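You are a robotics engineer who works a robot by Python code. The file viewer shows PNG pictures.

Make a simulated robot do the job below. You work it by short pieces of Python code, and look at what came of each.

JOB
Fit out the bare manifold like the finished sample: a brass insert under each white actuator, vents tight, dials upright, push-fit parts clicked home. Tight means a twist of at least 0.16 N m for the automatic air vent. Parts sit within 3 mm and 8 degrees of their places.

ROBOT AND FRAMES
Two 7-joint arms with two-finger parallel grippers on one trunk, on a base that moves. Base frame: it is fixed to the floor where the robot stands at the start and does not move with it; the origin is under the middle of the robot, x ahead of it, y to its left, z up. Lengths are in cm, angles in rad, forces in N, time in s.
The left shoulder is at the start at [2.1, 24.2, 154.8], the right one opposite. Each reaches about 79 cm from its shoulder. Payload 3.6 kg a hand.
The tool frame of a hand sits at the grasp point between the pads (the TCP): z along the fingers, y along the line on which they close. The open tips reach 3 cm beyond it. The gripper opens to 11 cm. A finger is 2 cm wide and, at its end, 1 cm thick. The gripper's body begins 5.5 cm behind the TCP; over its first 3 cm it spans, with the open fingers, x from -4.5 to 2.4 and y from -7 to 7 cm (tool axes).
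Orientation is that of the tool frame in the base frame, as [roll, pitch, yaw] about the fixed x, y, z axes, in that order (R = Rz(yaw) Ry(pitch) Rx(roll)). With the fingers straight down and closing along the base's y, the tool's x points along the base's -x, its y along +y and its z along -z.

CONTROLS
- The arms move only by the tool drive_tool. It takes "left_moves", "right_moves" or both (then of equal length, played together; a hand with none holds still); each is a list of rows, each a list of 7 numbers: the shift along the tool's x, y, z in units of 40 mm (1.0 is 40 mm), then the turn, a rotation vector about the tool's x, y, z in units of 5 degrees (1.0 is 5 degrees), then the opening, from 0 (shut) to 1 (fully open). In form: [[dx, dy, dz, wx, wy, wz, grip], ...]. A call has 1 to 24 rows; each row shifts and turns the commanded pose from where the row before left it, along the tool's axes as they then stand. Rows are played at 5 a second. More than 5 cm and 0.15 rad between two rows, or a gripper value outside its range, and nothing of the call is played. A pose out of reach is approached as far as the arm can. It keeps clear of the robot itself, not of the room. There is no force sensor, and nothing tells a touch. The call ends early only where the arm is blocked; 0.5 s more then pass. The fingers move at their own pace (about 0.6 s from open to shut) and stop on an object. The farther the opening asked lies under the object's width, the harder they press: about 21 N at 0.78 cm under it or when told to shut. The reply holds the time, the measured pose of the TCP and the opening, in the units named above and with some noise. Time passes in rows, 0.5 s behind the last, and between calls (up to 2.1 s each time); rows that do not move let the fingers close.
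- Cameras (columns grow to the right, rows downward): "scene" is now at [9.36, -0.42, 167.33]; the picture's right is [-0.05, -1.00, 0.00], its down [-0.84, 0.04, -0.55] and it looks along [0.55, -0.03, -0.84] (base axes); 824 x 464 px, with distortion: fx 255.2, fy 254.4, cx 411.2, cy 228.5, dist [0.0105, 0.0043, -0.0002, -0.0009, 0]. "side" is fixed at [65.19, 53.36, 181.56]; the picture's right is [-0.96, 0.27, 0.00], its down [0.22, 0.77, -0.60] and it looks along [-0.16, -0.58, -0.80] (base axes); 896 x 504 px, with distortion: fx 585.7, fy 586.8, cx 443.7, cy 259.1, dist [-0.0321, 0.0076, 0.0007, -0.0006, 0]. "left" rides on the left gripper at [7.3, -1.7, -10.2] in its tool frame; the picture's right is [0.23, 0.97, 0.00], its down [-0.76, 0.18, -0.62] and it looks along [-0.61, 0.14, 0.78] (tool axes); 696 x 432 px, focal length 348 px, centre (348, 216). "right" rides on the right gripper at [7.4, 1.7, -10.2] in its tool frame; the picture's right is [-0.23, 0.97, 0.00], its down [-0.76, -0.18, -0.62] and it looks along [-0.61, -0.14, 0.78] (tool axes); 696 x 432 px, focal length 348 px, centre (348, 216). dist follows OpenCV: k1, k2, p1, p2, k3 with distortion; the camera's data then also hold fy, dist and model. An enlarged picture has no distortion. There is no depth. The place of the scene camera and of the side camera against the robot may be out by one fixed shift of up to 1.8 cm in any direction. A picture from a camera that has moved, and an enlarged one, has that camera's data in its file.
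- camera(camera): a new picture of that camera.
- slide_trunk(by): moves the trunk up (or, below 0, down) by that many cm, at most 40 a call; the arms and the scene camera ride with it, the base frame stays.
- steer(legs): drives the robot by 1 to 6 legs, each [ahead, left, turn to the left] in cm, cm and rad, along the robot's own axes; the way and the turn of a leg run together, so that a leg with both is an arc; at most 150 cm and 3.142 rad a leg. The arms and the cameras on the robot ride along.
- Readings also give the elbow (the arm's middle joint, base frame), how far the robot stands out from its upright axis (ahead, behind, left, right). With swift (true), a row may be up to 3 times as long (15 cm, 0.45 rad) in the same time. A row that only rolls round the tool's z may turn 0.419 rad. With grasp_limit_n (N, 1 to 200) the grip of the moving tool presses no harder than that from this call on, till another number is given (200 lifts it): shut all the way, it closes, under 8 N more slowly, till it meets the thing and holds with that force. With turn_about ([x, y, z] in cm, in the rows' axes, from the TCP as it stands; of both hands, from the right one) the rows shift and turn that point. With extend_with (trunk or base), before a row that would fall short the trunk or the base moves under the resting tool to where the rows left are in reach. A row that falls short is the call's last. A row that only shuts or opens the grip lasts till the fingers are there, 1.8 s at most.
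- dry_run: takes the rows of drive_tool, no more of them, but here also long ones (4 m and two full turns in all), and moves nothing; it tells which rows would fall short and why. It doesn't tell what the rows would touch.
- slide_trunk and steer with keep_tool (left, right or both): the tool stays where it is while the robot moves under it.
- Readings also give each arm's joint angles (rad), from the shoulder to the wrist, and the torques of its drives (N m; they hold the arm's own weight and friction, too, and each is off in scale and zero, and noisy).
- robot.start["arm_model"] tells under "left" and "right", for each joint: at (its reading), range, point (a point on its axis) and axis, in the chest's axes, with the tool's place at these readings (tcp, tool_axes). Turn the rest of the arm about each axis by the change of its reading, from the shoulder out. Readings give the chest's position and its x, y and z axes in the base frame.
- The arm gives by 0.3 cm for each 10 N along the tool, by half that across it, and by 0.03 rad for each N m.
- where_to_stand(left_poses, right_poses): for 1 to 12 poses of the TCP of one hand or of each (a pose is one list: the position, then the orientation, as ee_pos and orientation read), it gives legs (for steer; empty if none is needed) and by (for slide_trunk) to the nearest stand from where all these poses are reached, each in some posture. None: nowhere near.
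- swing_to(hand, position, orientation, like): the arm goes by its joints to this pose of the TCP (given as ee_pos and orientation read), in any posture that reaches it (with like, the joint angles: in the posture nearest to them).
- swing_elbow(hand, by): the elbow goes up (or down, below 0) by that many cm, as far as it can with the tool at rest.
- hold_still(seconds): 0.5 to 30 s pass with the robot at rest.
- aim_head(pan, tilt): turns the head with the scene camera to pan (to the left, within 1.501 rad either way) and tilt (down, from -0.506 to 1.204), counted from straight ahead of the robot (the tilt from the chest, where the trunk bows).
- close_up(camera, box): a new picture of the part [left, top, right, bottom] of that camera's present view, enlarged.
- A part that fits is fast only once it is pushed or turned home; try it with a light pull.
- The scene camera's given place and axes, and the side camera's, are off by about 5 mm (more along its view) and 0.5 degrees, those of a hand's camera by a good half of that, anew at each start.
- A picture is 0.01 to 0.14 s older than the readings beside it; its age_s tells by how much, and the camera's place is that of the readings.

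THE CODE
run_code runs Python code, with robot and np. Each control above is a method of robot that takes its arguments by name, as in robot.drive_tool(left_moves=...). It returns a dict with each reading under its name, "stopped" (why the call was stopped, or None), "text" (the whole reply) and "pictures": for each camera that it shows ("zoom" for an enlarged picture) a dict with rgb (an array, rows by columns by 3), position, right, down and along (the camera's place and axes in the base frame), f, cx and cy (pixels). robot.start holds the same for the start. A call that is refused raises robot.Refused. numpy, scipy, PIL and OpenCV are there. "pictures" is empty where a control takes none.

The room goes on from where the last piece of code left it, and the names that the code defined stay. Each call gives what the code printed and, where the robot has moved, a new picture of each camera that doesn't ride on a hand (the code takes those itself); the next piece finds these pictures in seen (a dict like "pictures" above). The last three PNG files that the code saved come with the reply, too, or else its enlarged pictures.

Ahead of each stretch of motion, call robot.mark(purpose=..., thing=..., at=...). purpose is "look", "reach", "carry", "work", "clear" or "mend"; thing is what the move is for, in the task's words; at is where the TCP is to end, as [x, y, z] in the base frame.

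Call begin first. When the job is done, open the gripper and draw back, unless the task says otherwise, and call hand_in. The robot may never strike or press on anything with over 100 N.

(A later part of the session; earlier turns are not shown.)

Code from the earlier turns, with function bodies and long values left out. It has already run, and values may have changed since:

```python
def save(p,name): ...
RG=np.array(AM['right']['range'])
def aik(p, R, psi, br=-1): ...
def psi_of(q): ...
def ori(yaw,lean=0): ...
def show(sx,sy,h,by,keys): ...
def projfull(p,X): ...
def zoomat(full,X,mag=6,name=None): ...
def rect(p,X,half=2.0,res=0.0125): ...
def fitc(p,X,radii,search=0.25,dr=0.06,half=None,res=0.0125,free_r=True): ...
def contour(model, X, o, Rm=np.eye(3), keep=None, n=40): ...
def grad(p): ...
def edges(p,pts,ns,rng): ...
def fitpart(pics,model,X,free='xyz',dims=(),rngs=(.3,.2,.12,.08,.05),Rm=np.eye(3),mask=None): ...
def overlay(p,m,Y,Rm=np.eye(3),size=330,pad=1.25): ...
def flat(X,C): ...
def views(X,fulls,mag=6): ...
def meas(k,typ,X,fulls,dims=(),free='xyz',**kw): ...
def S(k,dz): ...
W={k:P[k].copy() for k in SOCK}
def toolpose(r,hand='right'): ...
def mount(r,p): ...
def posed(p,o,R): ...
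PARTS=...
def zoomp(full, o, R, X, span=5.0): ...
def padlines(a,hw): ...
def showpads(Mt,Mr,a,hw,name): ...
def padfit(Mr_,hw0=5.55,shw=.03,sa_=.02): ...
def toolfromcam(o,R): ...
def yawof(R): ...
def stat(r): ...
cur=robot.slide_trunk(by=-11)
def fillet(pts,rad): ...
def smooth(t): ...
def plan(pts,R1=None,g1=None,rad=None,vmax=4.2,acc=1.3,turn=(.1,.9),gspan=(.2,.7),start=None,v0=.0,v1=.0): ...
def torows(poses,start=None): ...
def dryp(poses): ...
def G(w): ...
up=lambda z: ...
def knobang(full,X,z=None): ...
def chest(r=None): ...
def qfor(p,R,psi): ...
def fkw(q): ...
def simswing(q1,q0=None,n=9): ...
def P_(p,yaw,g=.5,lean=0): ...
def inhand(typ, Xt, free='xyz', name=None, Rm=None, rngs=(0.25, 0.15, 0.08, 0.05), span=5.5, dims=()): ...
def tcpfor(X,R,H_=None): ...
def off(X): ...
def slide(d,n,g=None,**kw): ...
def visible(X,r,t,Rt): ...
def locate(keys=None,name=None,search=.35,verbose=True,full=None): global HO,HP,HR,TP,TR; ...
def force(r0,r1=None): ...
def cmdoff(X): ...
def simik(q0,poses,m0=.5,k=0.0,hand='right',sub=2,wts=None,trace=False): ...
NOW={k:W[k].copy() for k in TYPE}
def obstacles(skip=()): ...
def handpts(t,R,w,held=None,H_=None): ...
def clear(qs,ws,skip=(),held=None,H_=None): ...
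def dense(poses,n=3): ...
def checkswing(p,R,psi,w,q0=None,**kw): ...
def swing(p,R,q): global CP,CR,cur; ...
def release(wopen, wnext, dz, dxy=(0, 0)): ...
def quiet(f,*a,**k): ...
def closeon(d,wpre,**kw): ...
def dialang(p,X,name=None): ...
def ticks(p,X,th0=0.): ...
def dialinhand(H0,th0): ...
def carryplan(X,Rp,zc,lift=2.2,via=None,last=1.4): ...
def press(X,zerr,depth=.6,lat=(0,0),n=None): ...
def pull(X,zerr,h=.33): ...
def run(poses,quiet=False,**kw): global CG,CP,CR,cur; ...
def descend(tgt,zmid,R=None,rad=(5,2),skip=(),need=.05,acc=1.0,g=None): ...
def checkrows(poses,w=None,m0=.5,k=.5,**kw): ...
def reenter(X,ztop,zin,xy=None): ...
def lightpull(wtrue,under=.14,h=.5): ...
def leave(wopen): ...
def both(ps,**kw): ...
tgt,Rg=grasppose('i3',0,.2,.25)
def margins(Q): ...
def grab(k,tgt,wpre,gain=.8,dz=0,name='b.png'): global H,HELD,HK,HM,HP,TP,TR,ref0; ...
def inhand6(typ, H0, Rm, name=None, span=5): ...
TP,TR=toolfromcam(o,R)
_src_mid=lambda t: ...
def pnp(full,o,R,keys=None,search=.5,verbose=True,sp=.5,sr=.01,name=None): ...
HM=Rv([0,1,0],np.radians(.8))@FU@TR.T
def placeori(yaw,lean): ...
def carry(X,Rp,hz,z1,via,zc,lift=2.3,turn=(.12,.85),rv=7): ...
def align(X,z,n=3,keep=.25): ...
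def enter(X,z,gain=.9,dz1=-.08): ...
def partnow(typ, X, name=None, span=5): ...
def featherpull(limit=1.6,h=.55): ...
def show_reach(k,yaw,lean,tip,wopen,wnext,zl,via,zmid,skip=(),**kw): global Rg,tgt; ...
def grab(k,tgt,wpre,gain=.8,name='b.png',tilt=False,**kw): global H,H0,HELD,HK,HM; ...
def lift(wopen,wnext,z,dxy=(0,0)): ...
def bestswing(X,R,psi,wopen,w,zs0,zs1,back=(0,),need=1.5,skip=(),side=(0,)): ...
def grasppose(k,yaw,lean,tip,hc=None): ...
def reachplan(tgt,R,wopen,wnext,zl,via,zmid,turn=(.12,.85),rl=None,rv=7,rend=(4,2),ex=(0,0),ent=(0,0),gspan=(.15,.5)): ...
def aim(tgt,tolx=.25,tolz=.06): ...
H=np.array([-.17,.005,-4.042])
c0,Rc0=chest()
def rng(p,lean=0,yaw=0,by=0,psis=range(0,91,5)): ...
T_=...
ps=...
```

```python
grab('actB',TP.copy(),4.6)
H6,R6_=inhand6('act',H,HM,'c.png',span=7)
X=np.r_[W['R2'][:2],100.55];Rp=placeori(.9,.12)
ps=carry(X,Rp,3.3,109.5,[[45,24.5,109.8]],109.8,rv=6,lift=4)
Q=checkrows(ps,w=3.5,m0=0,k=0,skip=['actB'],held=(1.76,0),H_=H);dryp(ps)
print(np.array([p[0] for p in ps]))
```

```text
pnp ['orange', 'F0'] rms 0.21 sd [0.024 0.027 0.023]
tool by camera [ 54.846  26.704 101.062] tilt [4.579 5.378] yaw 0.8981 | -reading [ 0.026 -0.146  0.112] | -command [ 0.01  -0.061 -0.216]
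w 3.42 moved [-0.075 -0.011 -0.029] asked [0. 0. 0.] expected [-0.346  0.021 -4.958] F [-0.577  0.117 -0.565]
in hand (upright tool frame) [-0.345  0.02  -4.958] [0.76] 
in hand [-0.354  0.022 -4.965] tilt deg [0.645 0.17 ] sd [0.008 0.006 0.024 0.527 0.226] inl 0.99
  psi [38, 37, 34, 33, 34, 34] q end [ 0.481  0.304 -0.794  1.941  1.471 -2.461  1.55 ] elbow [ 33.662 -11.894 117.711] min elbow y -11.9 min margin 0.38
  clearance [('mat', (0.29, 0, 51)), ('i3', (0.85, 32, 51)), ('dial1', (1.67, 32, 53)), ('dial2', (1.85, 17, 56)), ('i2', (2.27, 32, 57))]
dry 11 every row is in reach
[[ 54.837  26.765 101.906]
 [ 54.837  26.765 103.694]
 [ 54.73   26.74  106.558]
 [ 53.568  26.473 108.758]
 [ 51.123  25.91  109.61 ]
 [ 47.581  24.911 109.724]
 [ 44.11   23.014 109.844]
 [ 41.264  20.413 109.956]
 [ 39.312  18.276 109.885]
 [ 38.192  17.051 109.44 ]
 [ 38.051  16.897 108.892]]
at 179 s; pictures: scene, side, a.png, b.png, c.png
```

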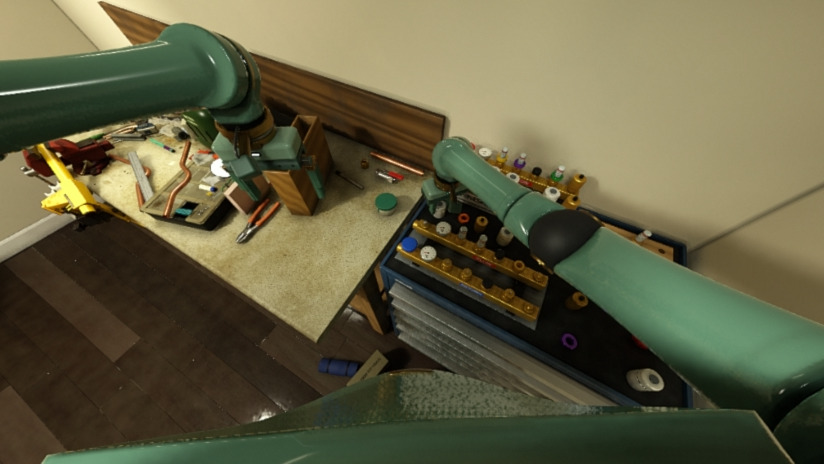

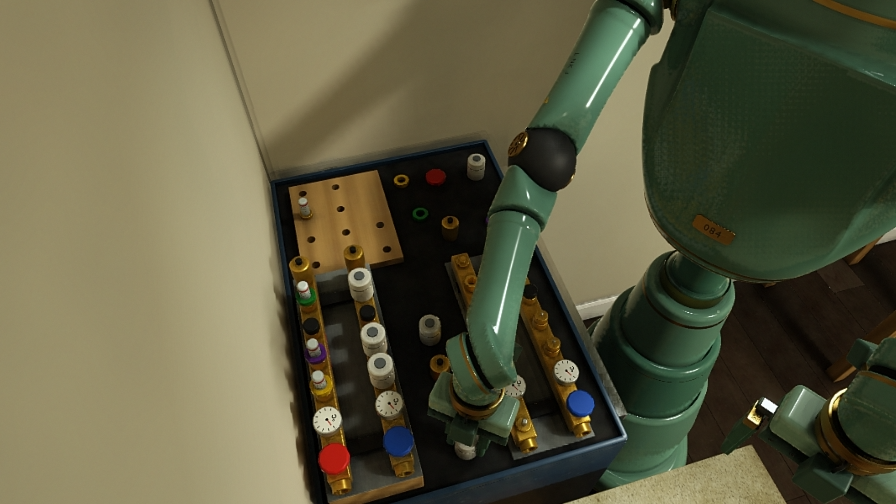

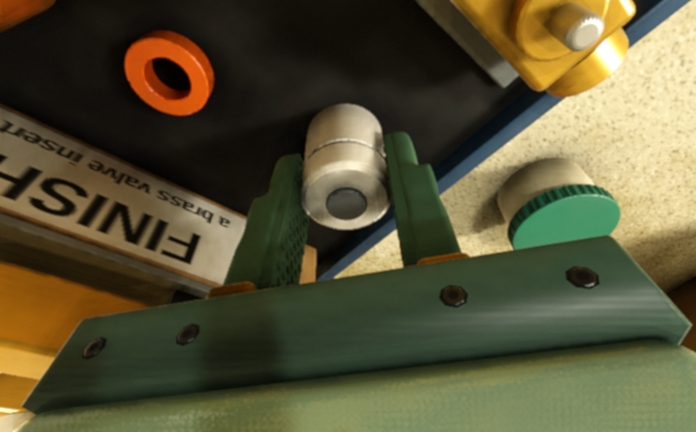

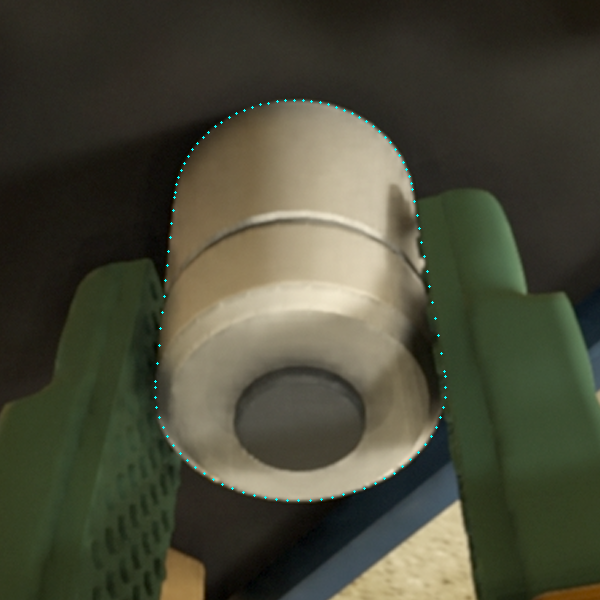

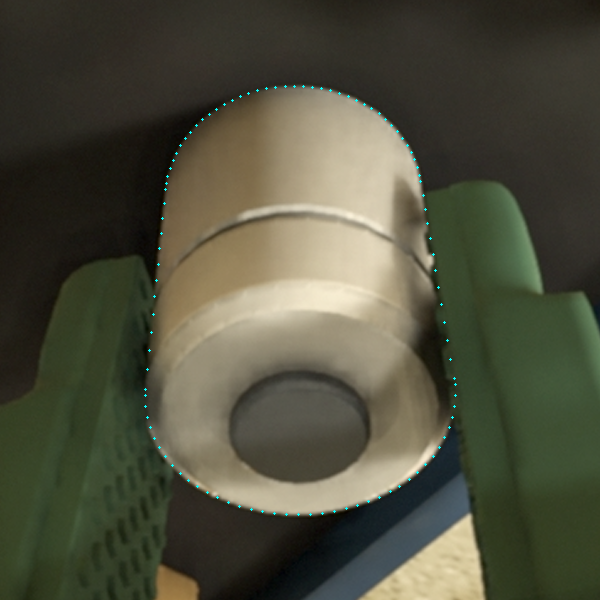

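```python
robot.mark(purpose='carry',thing='white actuator',at=[float(a) for a in tcpfor(X,Rp)])
run(ps);locate(full='a.png',name='b.png');ref0=cur;print(off(X))
H6,R6_=inhand6('act',H,HM,'c.png',span=7)
```

```text
t 181.5 pos [37.92, 17.11, 108.37] ori [-3.138, 0.121, -2.241] w 3.42 elbow [34.14, -11.84, 117.62] psi 36 
  q [0.496, 0.325, -0.829, 1.939, 1.461, -2.417, 1.546] tau [11.19, -0.47, 4.32, 5.11, 0.13, 0.08, -0.01] chest [2.05, 5.65, 143.88] stopped None
pnp ['dF1', 'actA', 'ventA', 'capF4', 'insR3', 'mF3'] rms 0.91 sd [0.025 0.03  0.031]
tool by camera [ 37.904  16.932 108.561] tilt [4.561 5.18 ] yaw 0.8967 | -reading [-0.016 -0.178  0.191] | -command [-0.147  0.035 -0.332]
[-0.199  0.028  3.048]
in hand [-0.352  0.019 -4.973] tilt deg [0.459 0.315] sd [0.008 0.006 0.03  0.638 0.284] inl 0.95
at 182 s; pictures: scene, side, b.png, a.png, c.png
```

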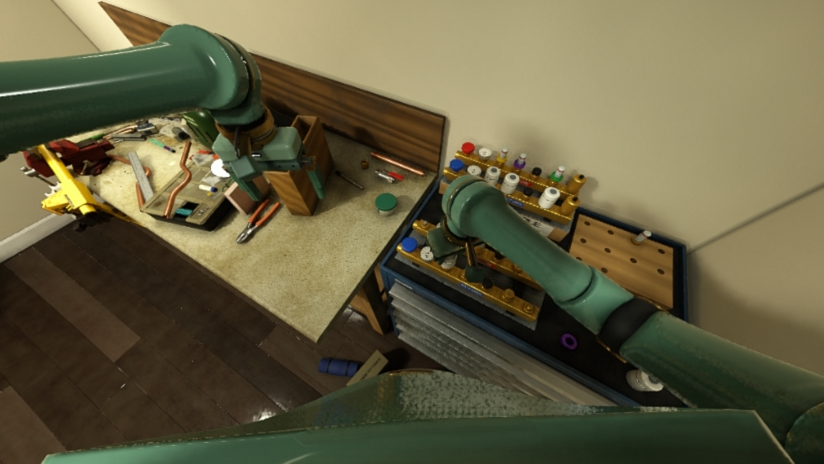

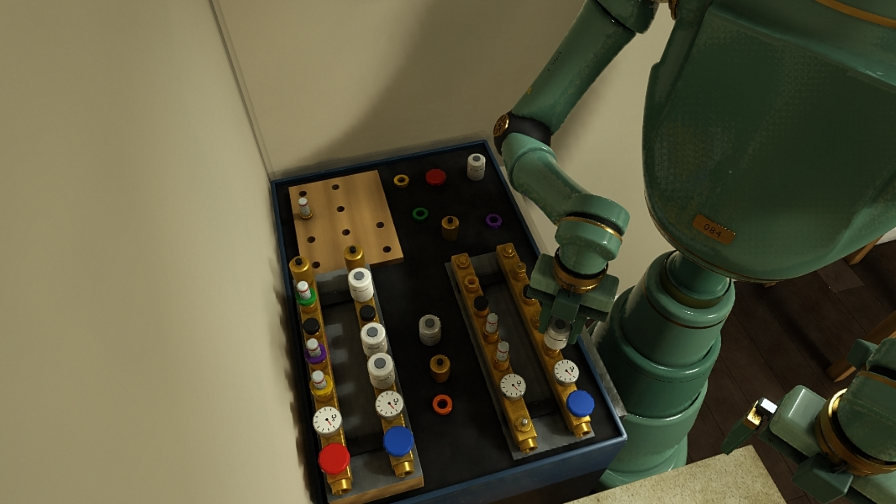

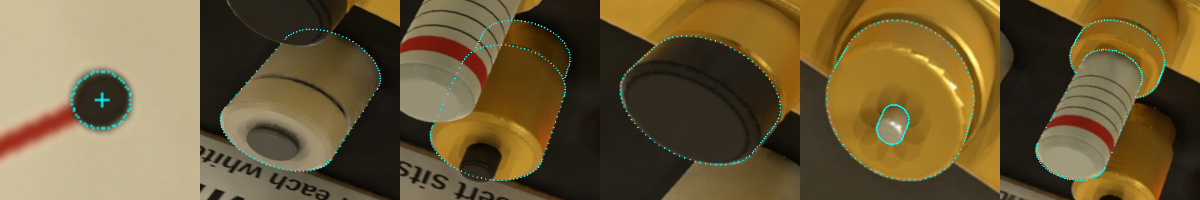

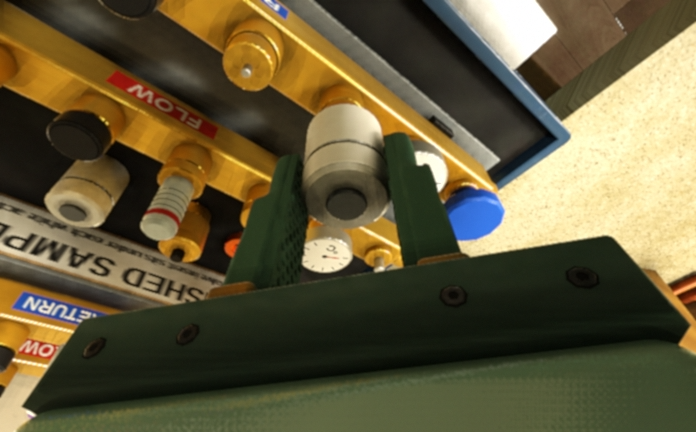

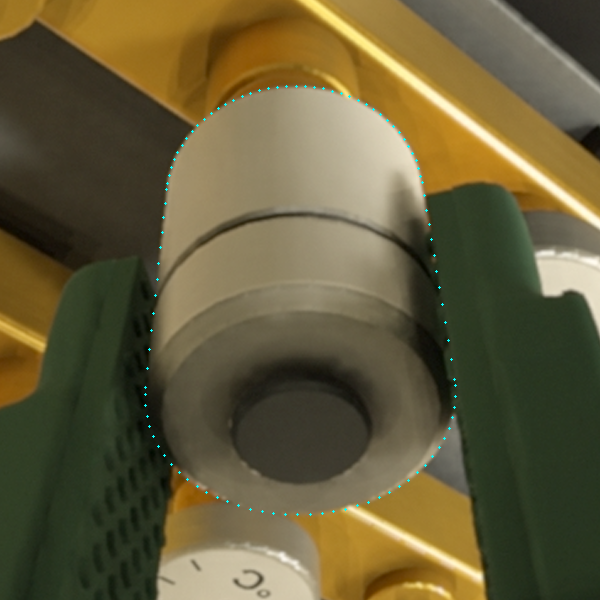

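```python
PARTS.pop('insR2')
align(X,2.5)
e,zerr=enter(X,1.4);save(HP,'a.png')
```

```text
tool by camera [ 38.035  16.976 108.022] tilt [4.553 5.244] yaw 0.8973 | -reading [ 0.005 -0.254  0.252] | -command [-0.067  0.073 -0.134]
ALIGN from [-0.199  0.028  3.048] to [-0.068  0.077  2.509] cmd [0.001 0.016 2.644] F [ 0.306  0.538 -0.51 ]
tool by camera [ 38.176  16.858 106.997] tilt [4.652 5.189] yaw 0.8968 | -reading [-0.114 -0.312  0.197] | -command [ 0.013  0.025 -0.05 ]
ENTER from [-0.068  0.077  2.509] to [ 0.081 -0.045  1.484] cmd [ 0.062 -0.054  1.535] F [ 0.314  0.439 -0.263]
at 184 s; pictures: scene, side, a.png
```

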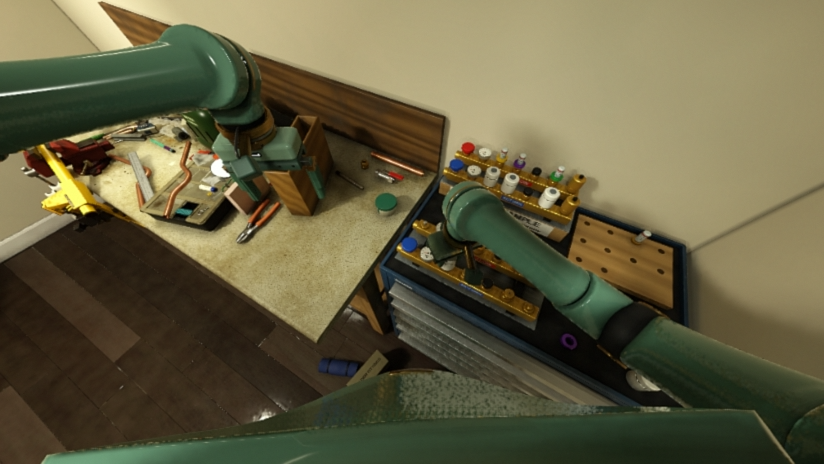

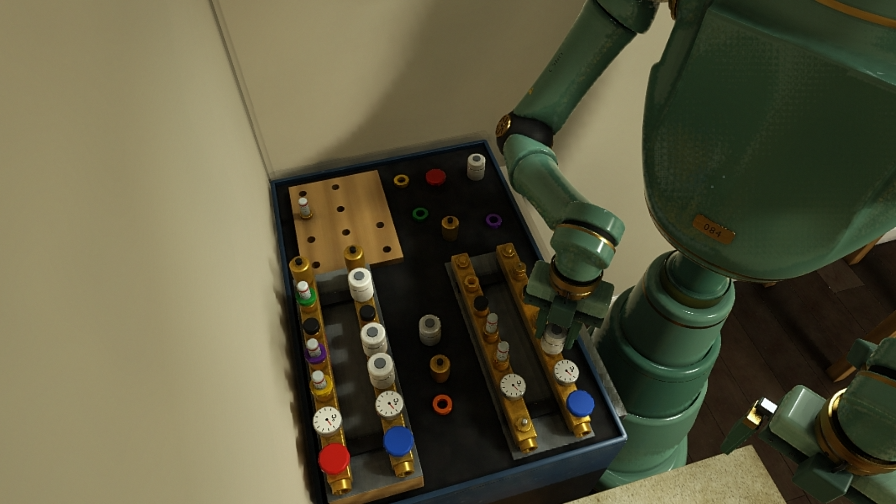

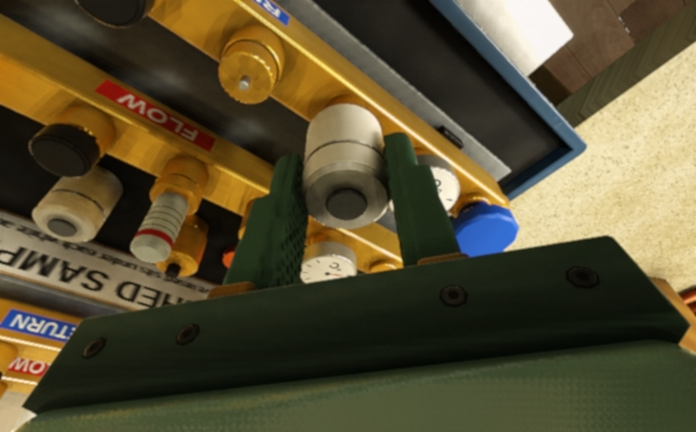

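```python
e,zerr=enter(X,.5,gain=.7);save(HP,'a.png')
```

```text
tool by camera [ 38.148  16.836 105.942] tilt [4.555 5.338] yaw 0.8973 | -reading [-0.132 -0.184  0.192] | -command [ 0.041 -0.029 -0.121]
ENTER from [ 0.081 -0.045  1.484] to [ 0.045 -0.054  0.429] cmd [ 0.005 -0.022  0.55 ] F [ 0.231 -1.67  -0.166]
at 185 s; pictures: scene, side, a.png
```

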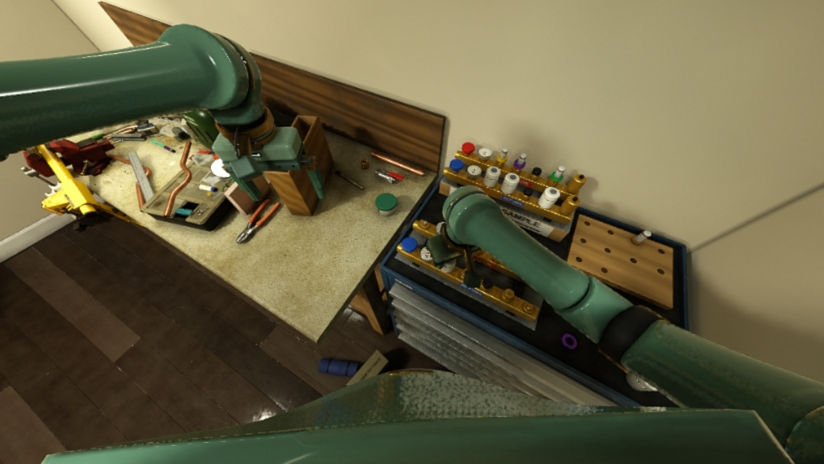

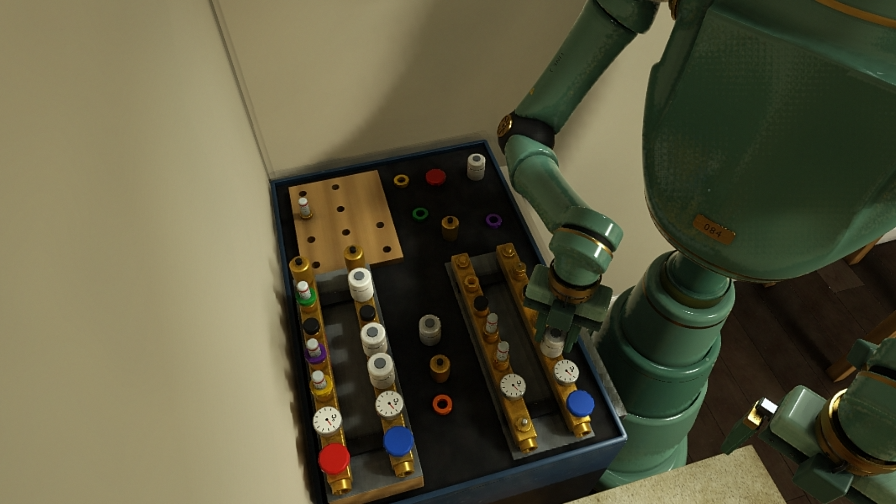

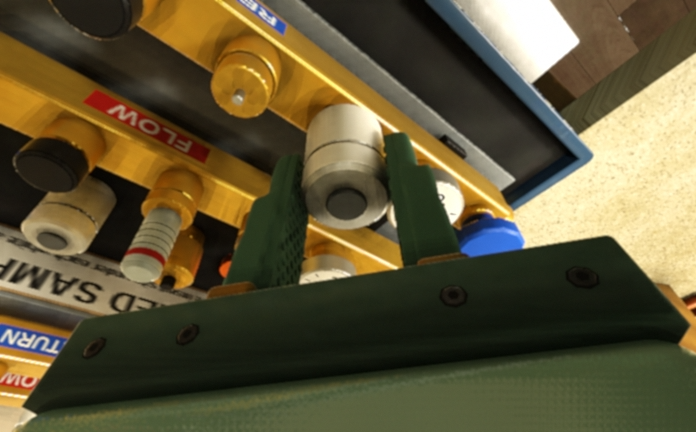

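```python
robot.mark(purpose='work',thing='white actuator',at=[float(a) for a in tcpfor(X,Rp)])
press(X,zerr,depth=.85)
partnow('act',X,'a.png',span=7)
```

```text
tool by camera [ 38.103  16.885 105.521] tilt [4.811 5.671] yaw 0.8980 | -reading [ 0.033 -0.185  0.151] | -command [-0.004  0.02   0.809]
PRESS off [0.022 0.023 0.011] F [  2.705   3.375 -24.853] w 3.43
PART above seat 0.041 [0.71]
at 186 s; pictures: scene, side, a.png
```

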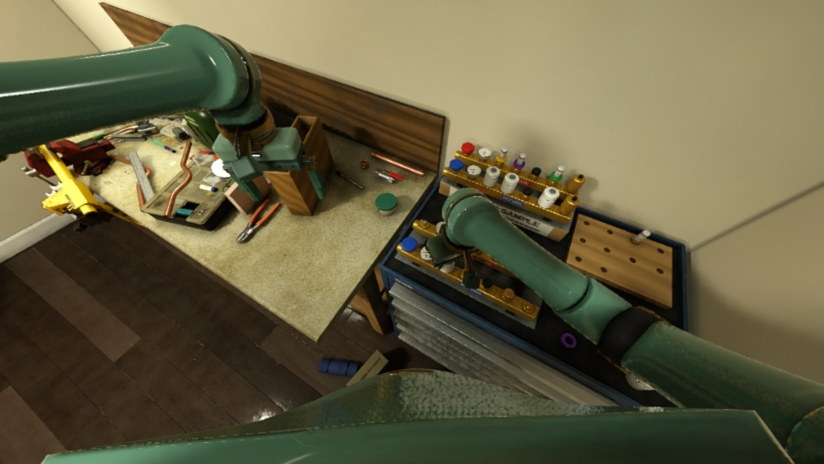

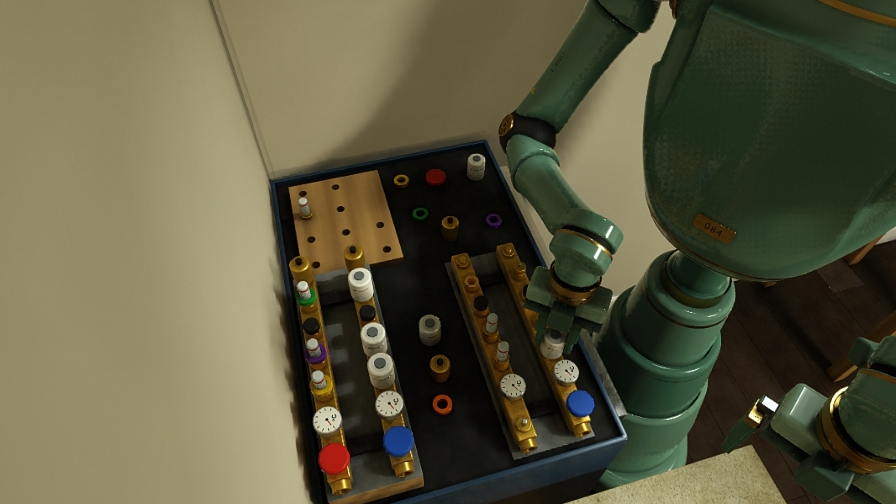

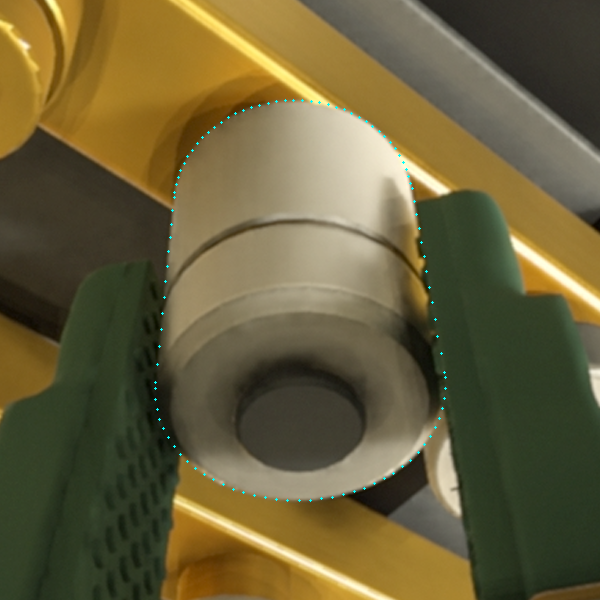

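```python
featherpull(2.0)
partnow('act',X,'b.png',span=7)
```

```text
tool by camera [ 38.066  16.81  105.969] tilt [4.426 5.485] yaw 0.8990 | -reading [ 0.016 -0.23   0.149] | -command [-0.041 -0.055 -0.103]
FEATHER PULL hand rose 0.447 w 3.48 F [ 1.665 -1.407  2.264]
PART above seat 0.034 [0.74]
at 188 s; pictures: scene, side, b.png
```

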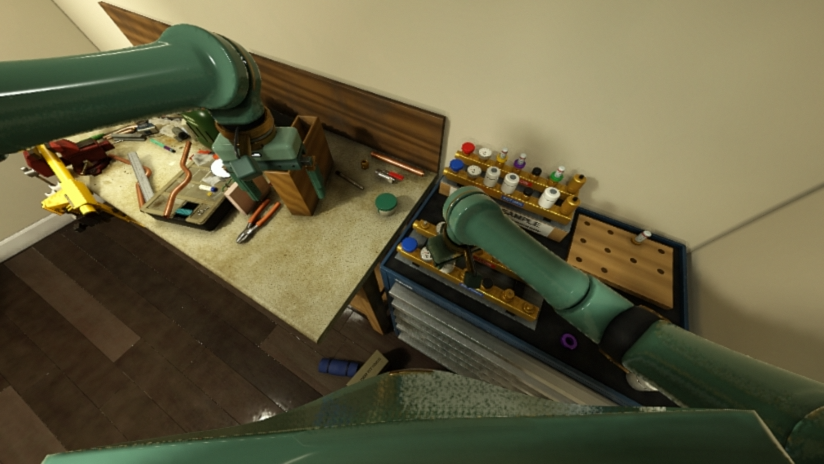

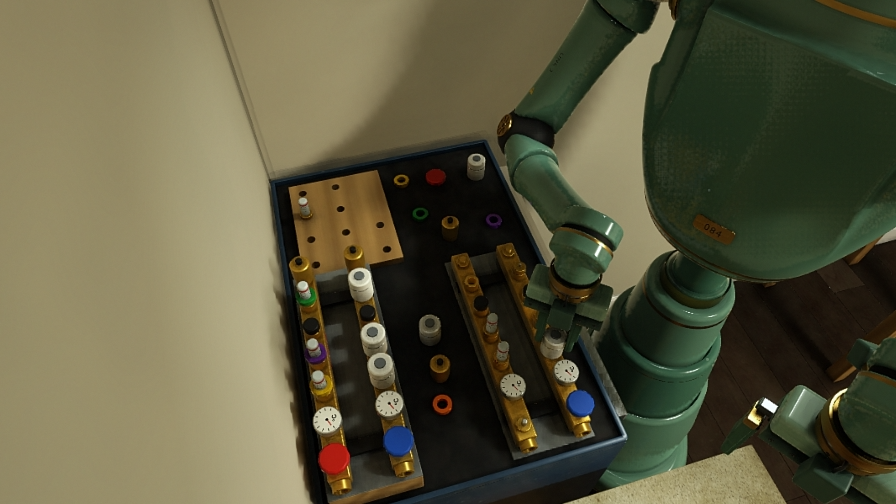

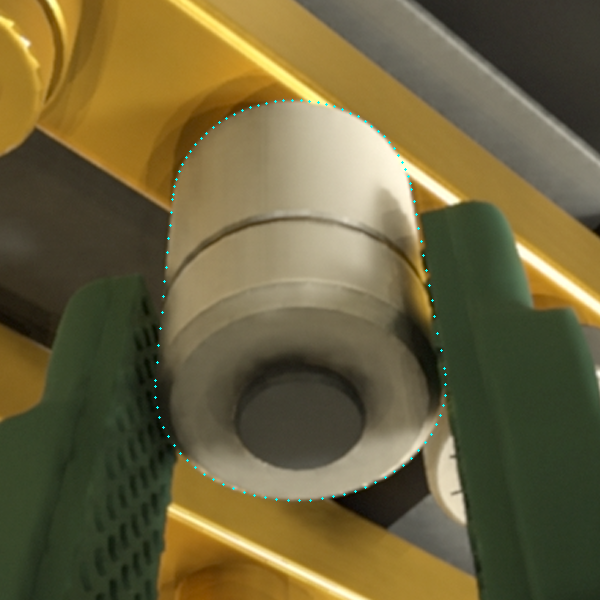

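```python
NOW['actB']=X.copy();PARTS['aR2']=(X+up(.03),'act');HELD=None
ps=show_reach('actA',.9,0,2.0,4.4,4.9,110.6,[[47,11.8,110.6]],108.5,rend=(4,3.5),rv=5,rl=(1.7,4),turn=(.25,.8),gspan=(.25,.6))
print(np.array([p[0] for p in ps]))
```

```text
psi [35, 36, 39, 41, 41, 39, 38] q end [ 0.532  0.423 -0.515  1.366  1.272 -2.038  0.712] elbow [ 36.675 -14.84  120.07 ] min elbow y -16.0 min margin 0.41
  clearance [('actB', (0.41, 5, 39)), ('m2', (0.58, 23, 32)), ('dial1', (0.98, 2, 25)), ('i3', (1.12, 3, 39)), ('R2', (1.69, 2, 39))]
dry 13 every row is in reach
[[ 38.107  16.865 106.071]
 [ 38.107  16.865 106.717]
 [ 38.107  16.865 108.512]
 [ 38.619  16.573 109.954]
 [ 40.649  15.417 110.564]
 [ 43.791  13.63  110.582]
 [ 47.295  11.671 110.292]
 [ 50.78    9.769 109.637]
 [ 53.682   8.208 108.536]
 [ 55.071   7.462 106.497]
 [ 55.261   7.36  103.665]
 [ 55.261   7.36  101.825]
 [ 55.261   7.36  101.18 ]]
at 188 s; pictures: scene, side
```

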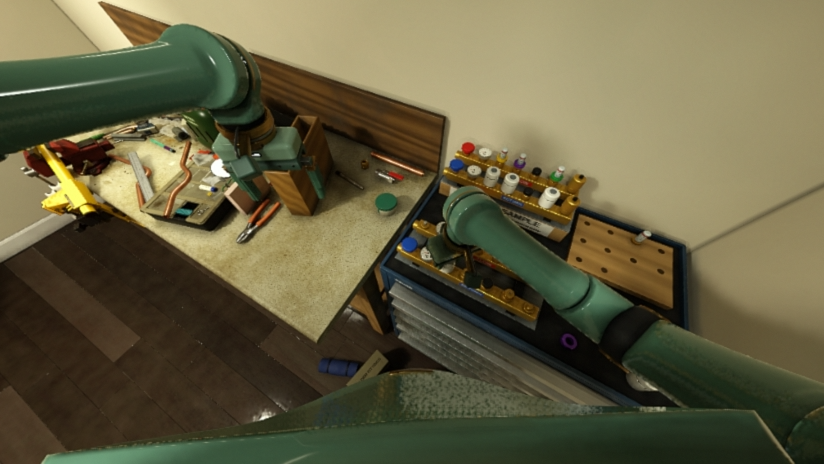

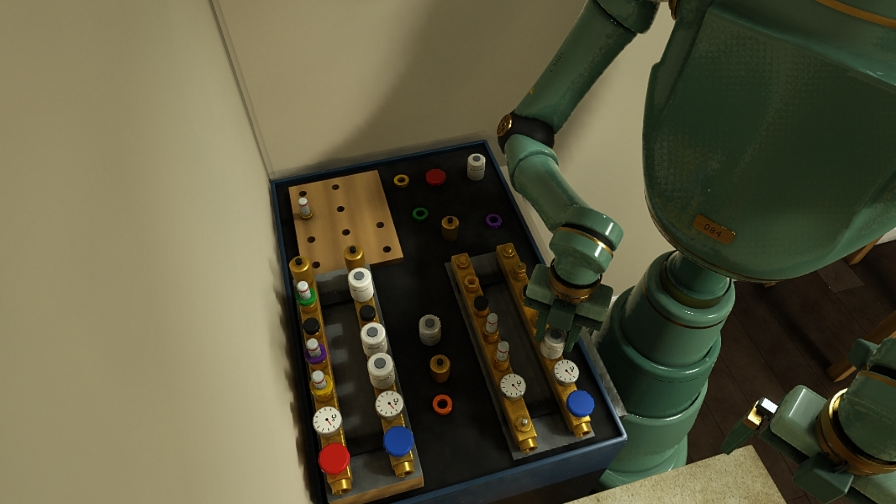

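```python
ps=show_reach('actA',.9,0,2.0,4.4,4.9,111.0,[[49.5,10.4,111.2]],108.5,rend=(3,3.5),rv=4,rl=(2,4),turn=(.25,.8),gspan=(.25,.6))
robot.mark(purpose='reach',thing='white actuator',at=[float(a) for a in tgt])
run(ps,grasp_limit_n=200)
locate(full='a.png',name='b.png');print('err',TP-tgt)
```

```text
psi [35, 36, 39, 41, 40, 38, 38] q end [ 0.526  0.414 -0.5    1.366  1.264 -2.047  0.708] elbow [ 36.495 -14.686 119.915] min elbow y -16.0 min margin 0.39
  clearance [('actB', (0.41, 5, 39)), ('dial1', (0.98, 2, 25)), ('i3', (1.12, 3, 39)), ('m2', (1.38, 23, 32)), ('R2', (1.69, 2, 39))]
dry 13 every row is in reach
t 191.3 pos [54.99, 7.48, 100.89] ori [3.141, -0.001, -2.239] w 4.9 elbow [36.7, -15.07, 119.81] psi 39 
  q [0.52, 0.428, -0.513, 1.388, 1.279, -2.047, 0.721] tau [12.95, 3.54, 4.48, 5.48, 0.09, 0.15, 0.02] chest [2.17, 5.63, 143.82] stopped None
pnp ['actA'] rms 0.10 sd [0.051 0.044 0.088]
tool by camera [ 55.086   7.32  101.033] tilt [0.001 0.091] yaw 0.9017 | -reading [ 0.096 -0.16   0.143] | -command [-0.175 -0.04  -0.147]
err [-0.225 -0.03  -0.067]
at 191 s; pictures: scene, side, b.png, a.png
```

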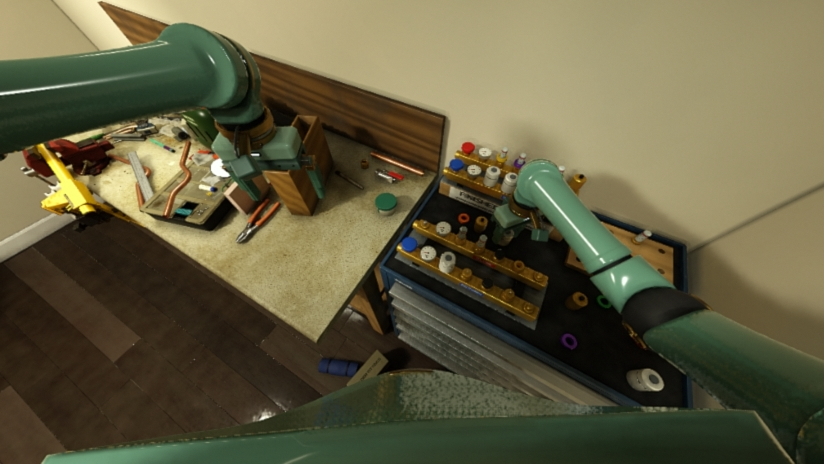

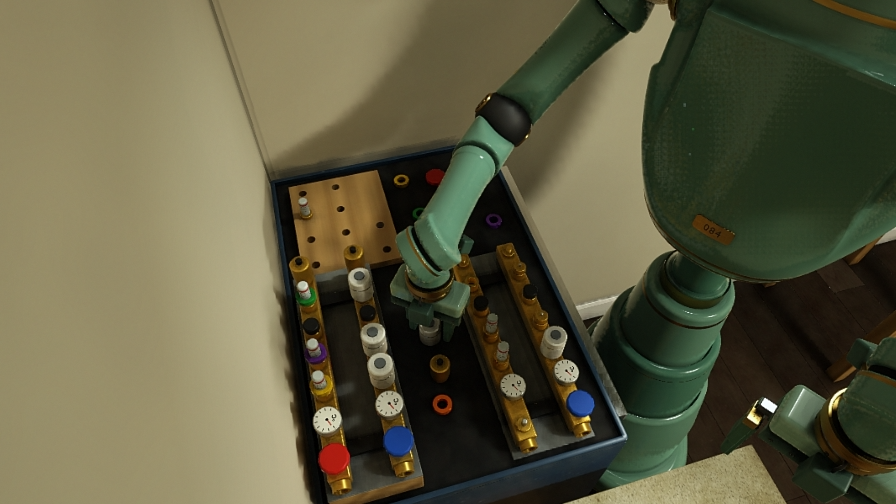

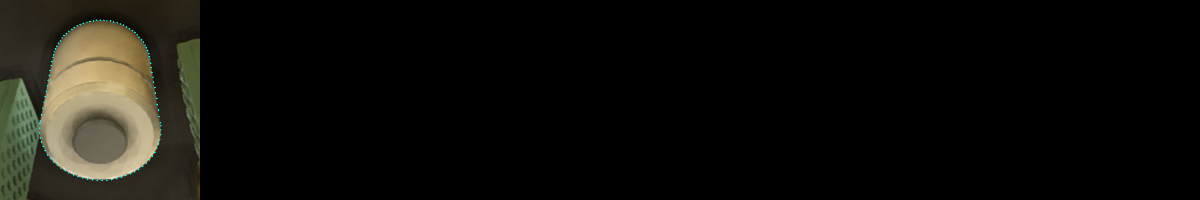

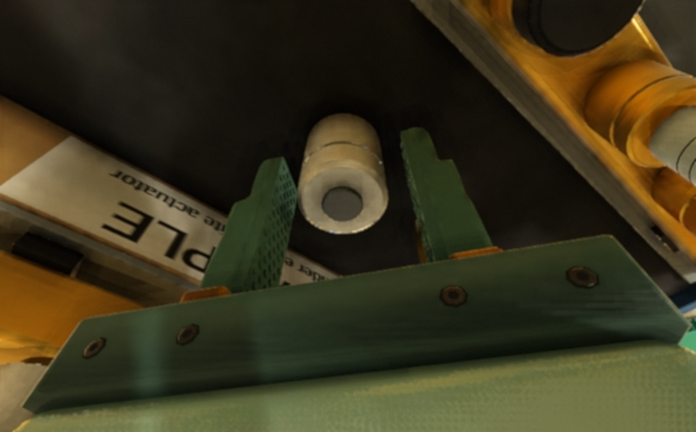

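```python
grab('actA',np.r_[tgt[:2],TP[2]],4.6)
H6,R6_=inhand6('act',H,HM,'c.png',span=7)
X=np.r_[W['R3'][:2],100.55];Rp=placeori(.9,0)
ps=carry(X,Rp,3.35,109.3,[[44,7.0,109.6]],109.8,rv=5,lift=4.3)
Q=checkrows(ps,w=3.5,m0=0,k=0,skip=['actA'],held=(1.76,0),H_=H);dryp(ps)
print(np.array([p[0] for p in ps]))
```

```text
NO FEATURES
tool by camera [ 55.27    7.341 101.03 ] tilt [-0.082  0.106] yaw 0.9031 | -reading [ 0.02  -0.159  0.08 ] | -command [-0.17  -0.019 -0.15 ]
w 3.37 moved [ 0.184  0.021 -0.003] asked [0.18 0.   0.  ] expected [ 0.029 -0.038 -4.93 ] F [-0.287  0.119  0.882]
in hand (upright tool frame) [ 0.151 -0.005 -4.93 ] [0.73] 
in hand [ 0.147 -0.002 -4.93 ] tilt deg [0.177 0.114] sd [0.008 0.007 0.025 0.376 0.202] inl 0.97
  psi [38, 38, 41, 44, 44, 42] q end [ 0.503  0.451 -0.818  2.004  1.727 -2.54   1.676] elbow [ 35.92  -15.613 119.317] min elbow y -19.0 min margin 0.31
  clearance [('mat', (0.33, 0, 51)), ('i2', (0.88, 32, 51)), ('m2', (1.31, 18, 25)), ('actB', (1.47, 32, 53)), ('cap2', (1.62, 16, 55))]
dry 11 every row is in reach
[[ 55.44    7.36  101.779]
 [ 55.44    7.36  103.485]
 [ 55.398   7.359 106.224]
 [ 54.406   7.327 108.403]
 [ 52.095   7.255 109.359]
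 [ 48.586   7.149 109.48 ]
 [ 44.753   7.595 109.62 ]
 [ 41.528   9.121 109.816]
 [ 39.426  10.875 109.883]
 [ 38.242  11.877 109.455]
 [ 38.118  11.982 108.91 ]]
at 192 s; pictures: scene, side, a.png, b.png, c.png
```

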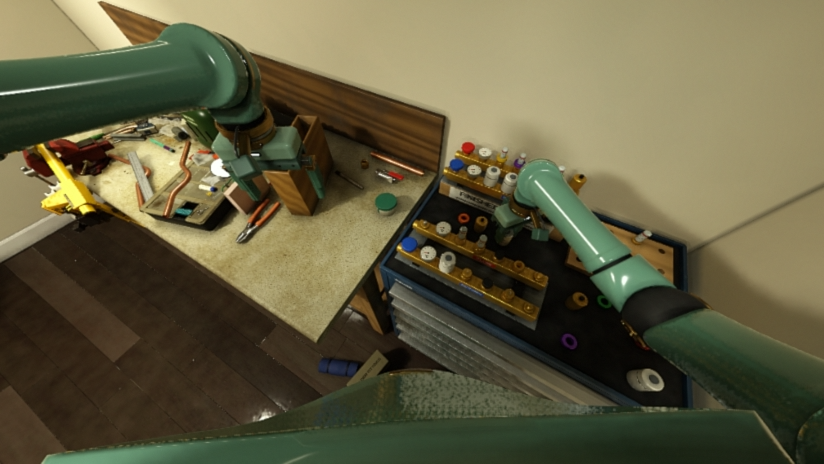

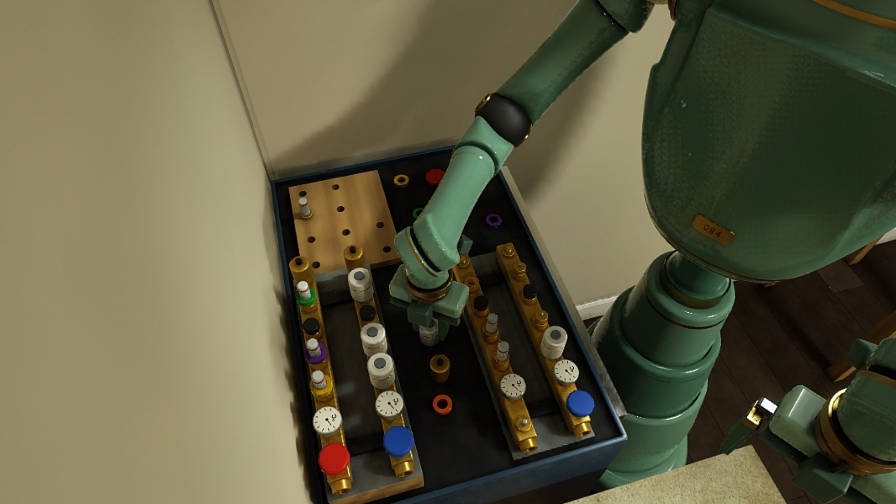

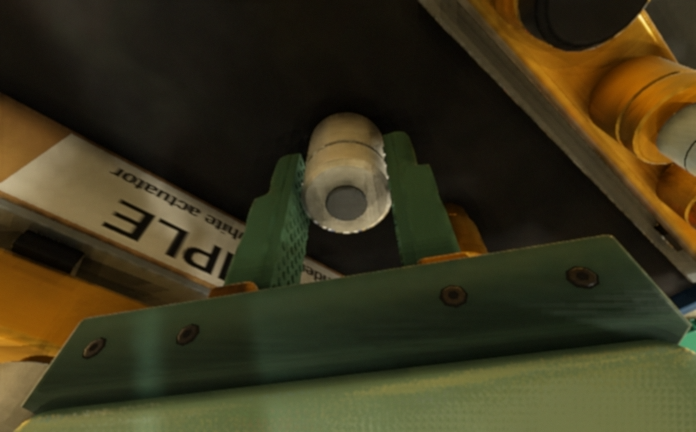

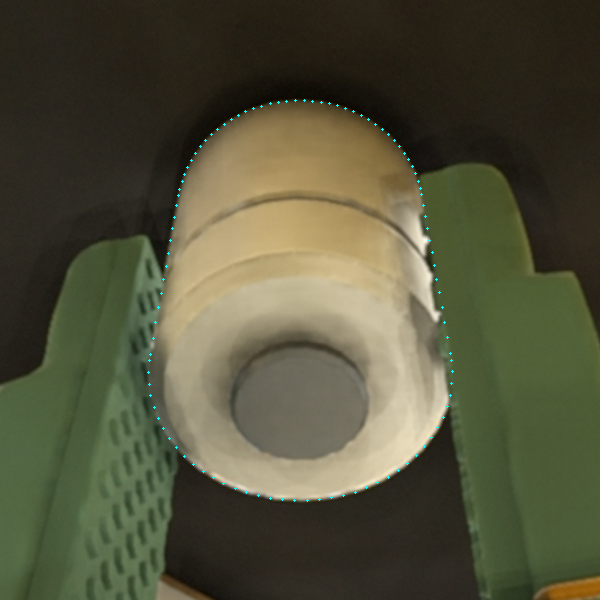

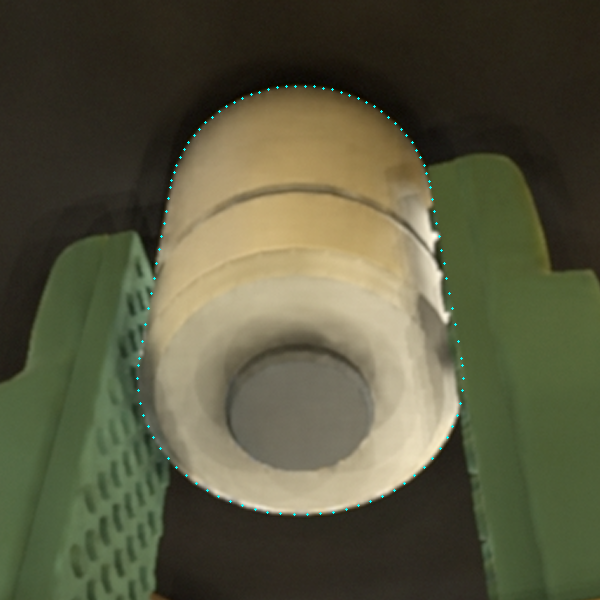

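```python
robot.mark(purpose='carry',thing='white actuator',at=[float(a) for a in tcpfor(X,Rp)])
run(ps);PARTS.pop('insR3');obs=locate(full='a.png',name='b.png');ref0=cur;print(off(X))
H6,R6_=inhand6('act',H,HM,'c.png',span=7)
```

```text
t 194.9 pos [38.0, 12.15, 108.54] ori [3.141, -0.002, -2.239] w 3.37 elbow [36.97, -16.06, 119.93] psi 46 
  q [0.546, 0.49, -0.881, 2.004, 1.705, -2.449, 1.646] tau [10.62, 0.98, 5.59, 4.85, 0.14, 0.17, -0.04] chest [2.31, 5.72, 143.83] stopped None
pnp ['F5', 'dR1', 'capF4', 'capR4'] rms 0.86 sd [0.029 0.034 0.023]
tool by camera [ 38.12   11.892 108.732] tilt [-0.084 -0.048] yaw 0.9018 | -reading [ 0.12  -0.258  0.192] | -command [ 0.002 -0.09  -0.178]
[-0.049 -0.093  3.252]
in hand [ 0.146 -0.001 -4.934] tilt deg [0.242 0.153] sd [0.008 0.007 0.025 0.378 0.223] inl 0.95
at 195 s; pictures: scene, side, b.png, a.png, c.png
```

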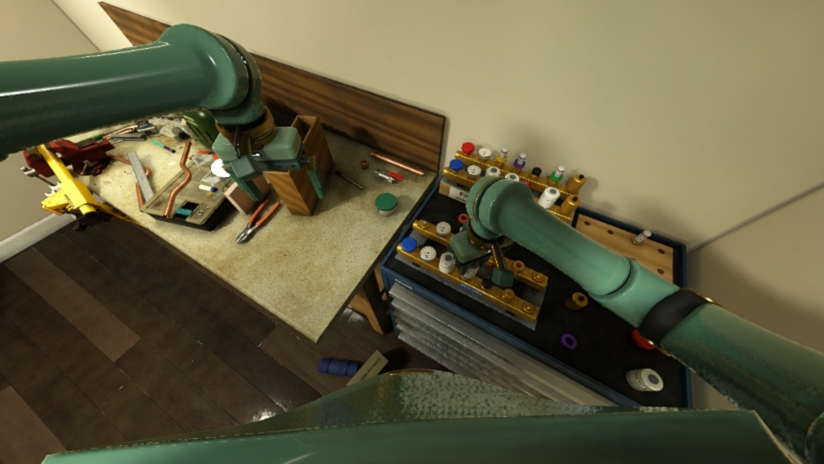

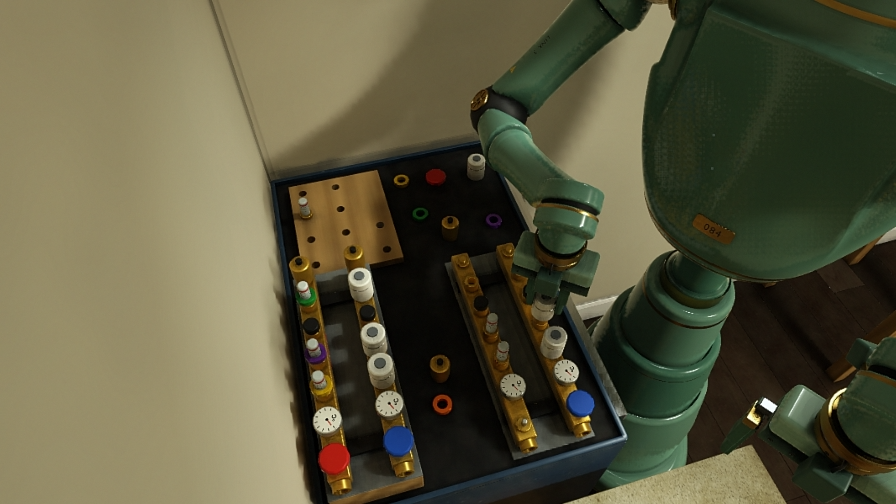

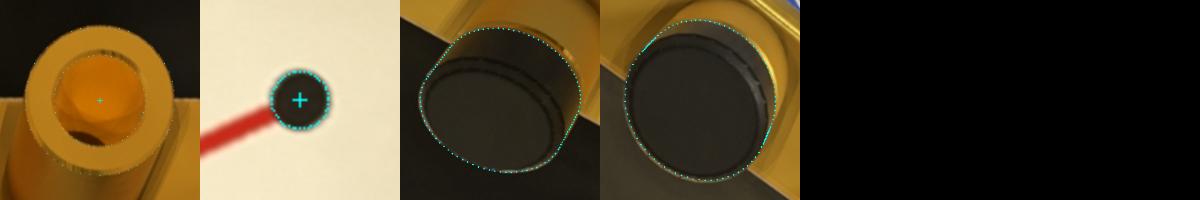

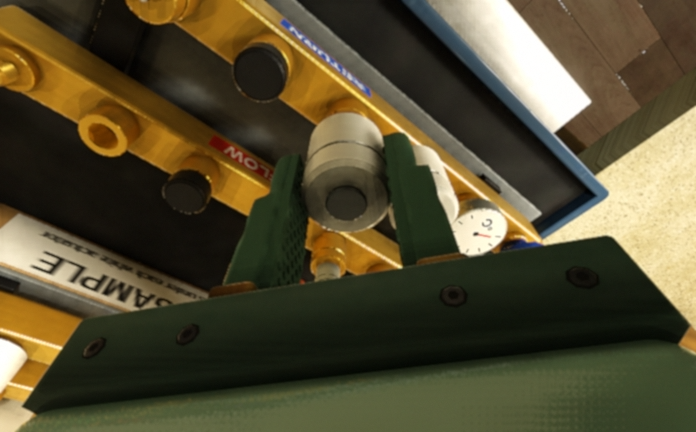

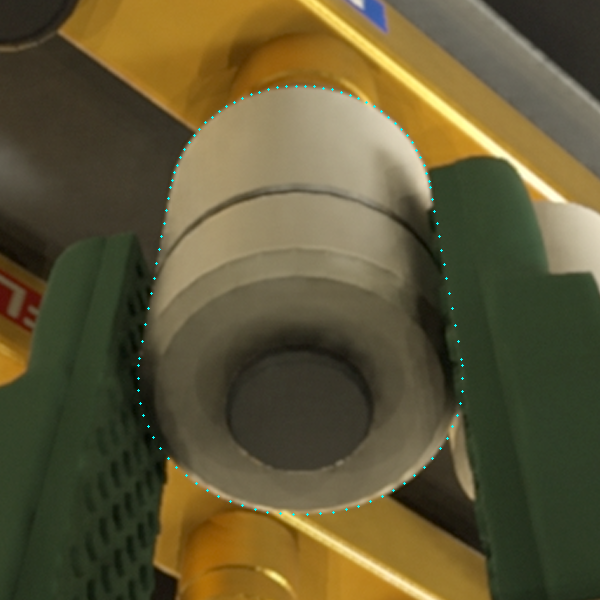

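```python
align(X,1.45,n=5)
e,zerr=enter(X,.5,gain=.7);save(HP,'a.png')
```

```text
tool by camera [ 38.237  11.944 106.969] tilt [-0.075 -0.015] yaw 0.9025 | -reading [ 0.027 -0.146  0.189] | -command [ 0.107 -0.071 -0.066]
ALIGN from [-0.049 -0.093  3.252] to [ 0.069 -0.039  1.488] cmd [-0.038  0.043  1.555] F [-0.129  0.397 -0.568]
tool by camera [ 38.124  11.933 105.959] tilt [-0.18  -0.163] yaw 0.9018 | -reading [-0.006 -0.277  0.289] | -command [ 0.042 -0.109 -0.088]
ENTER from [ 0.069 -0.039  1.488] to [-0.053 -0.062  0.478] cmd [-0.086  0.07   0.567] F [-0.438 -0.037  0.35 ]
at 197 s; pictures: scene, side, a.png
```

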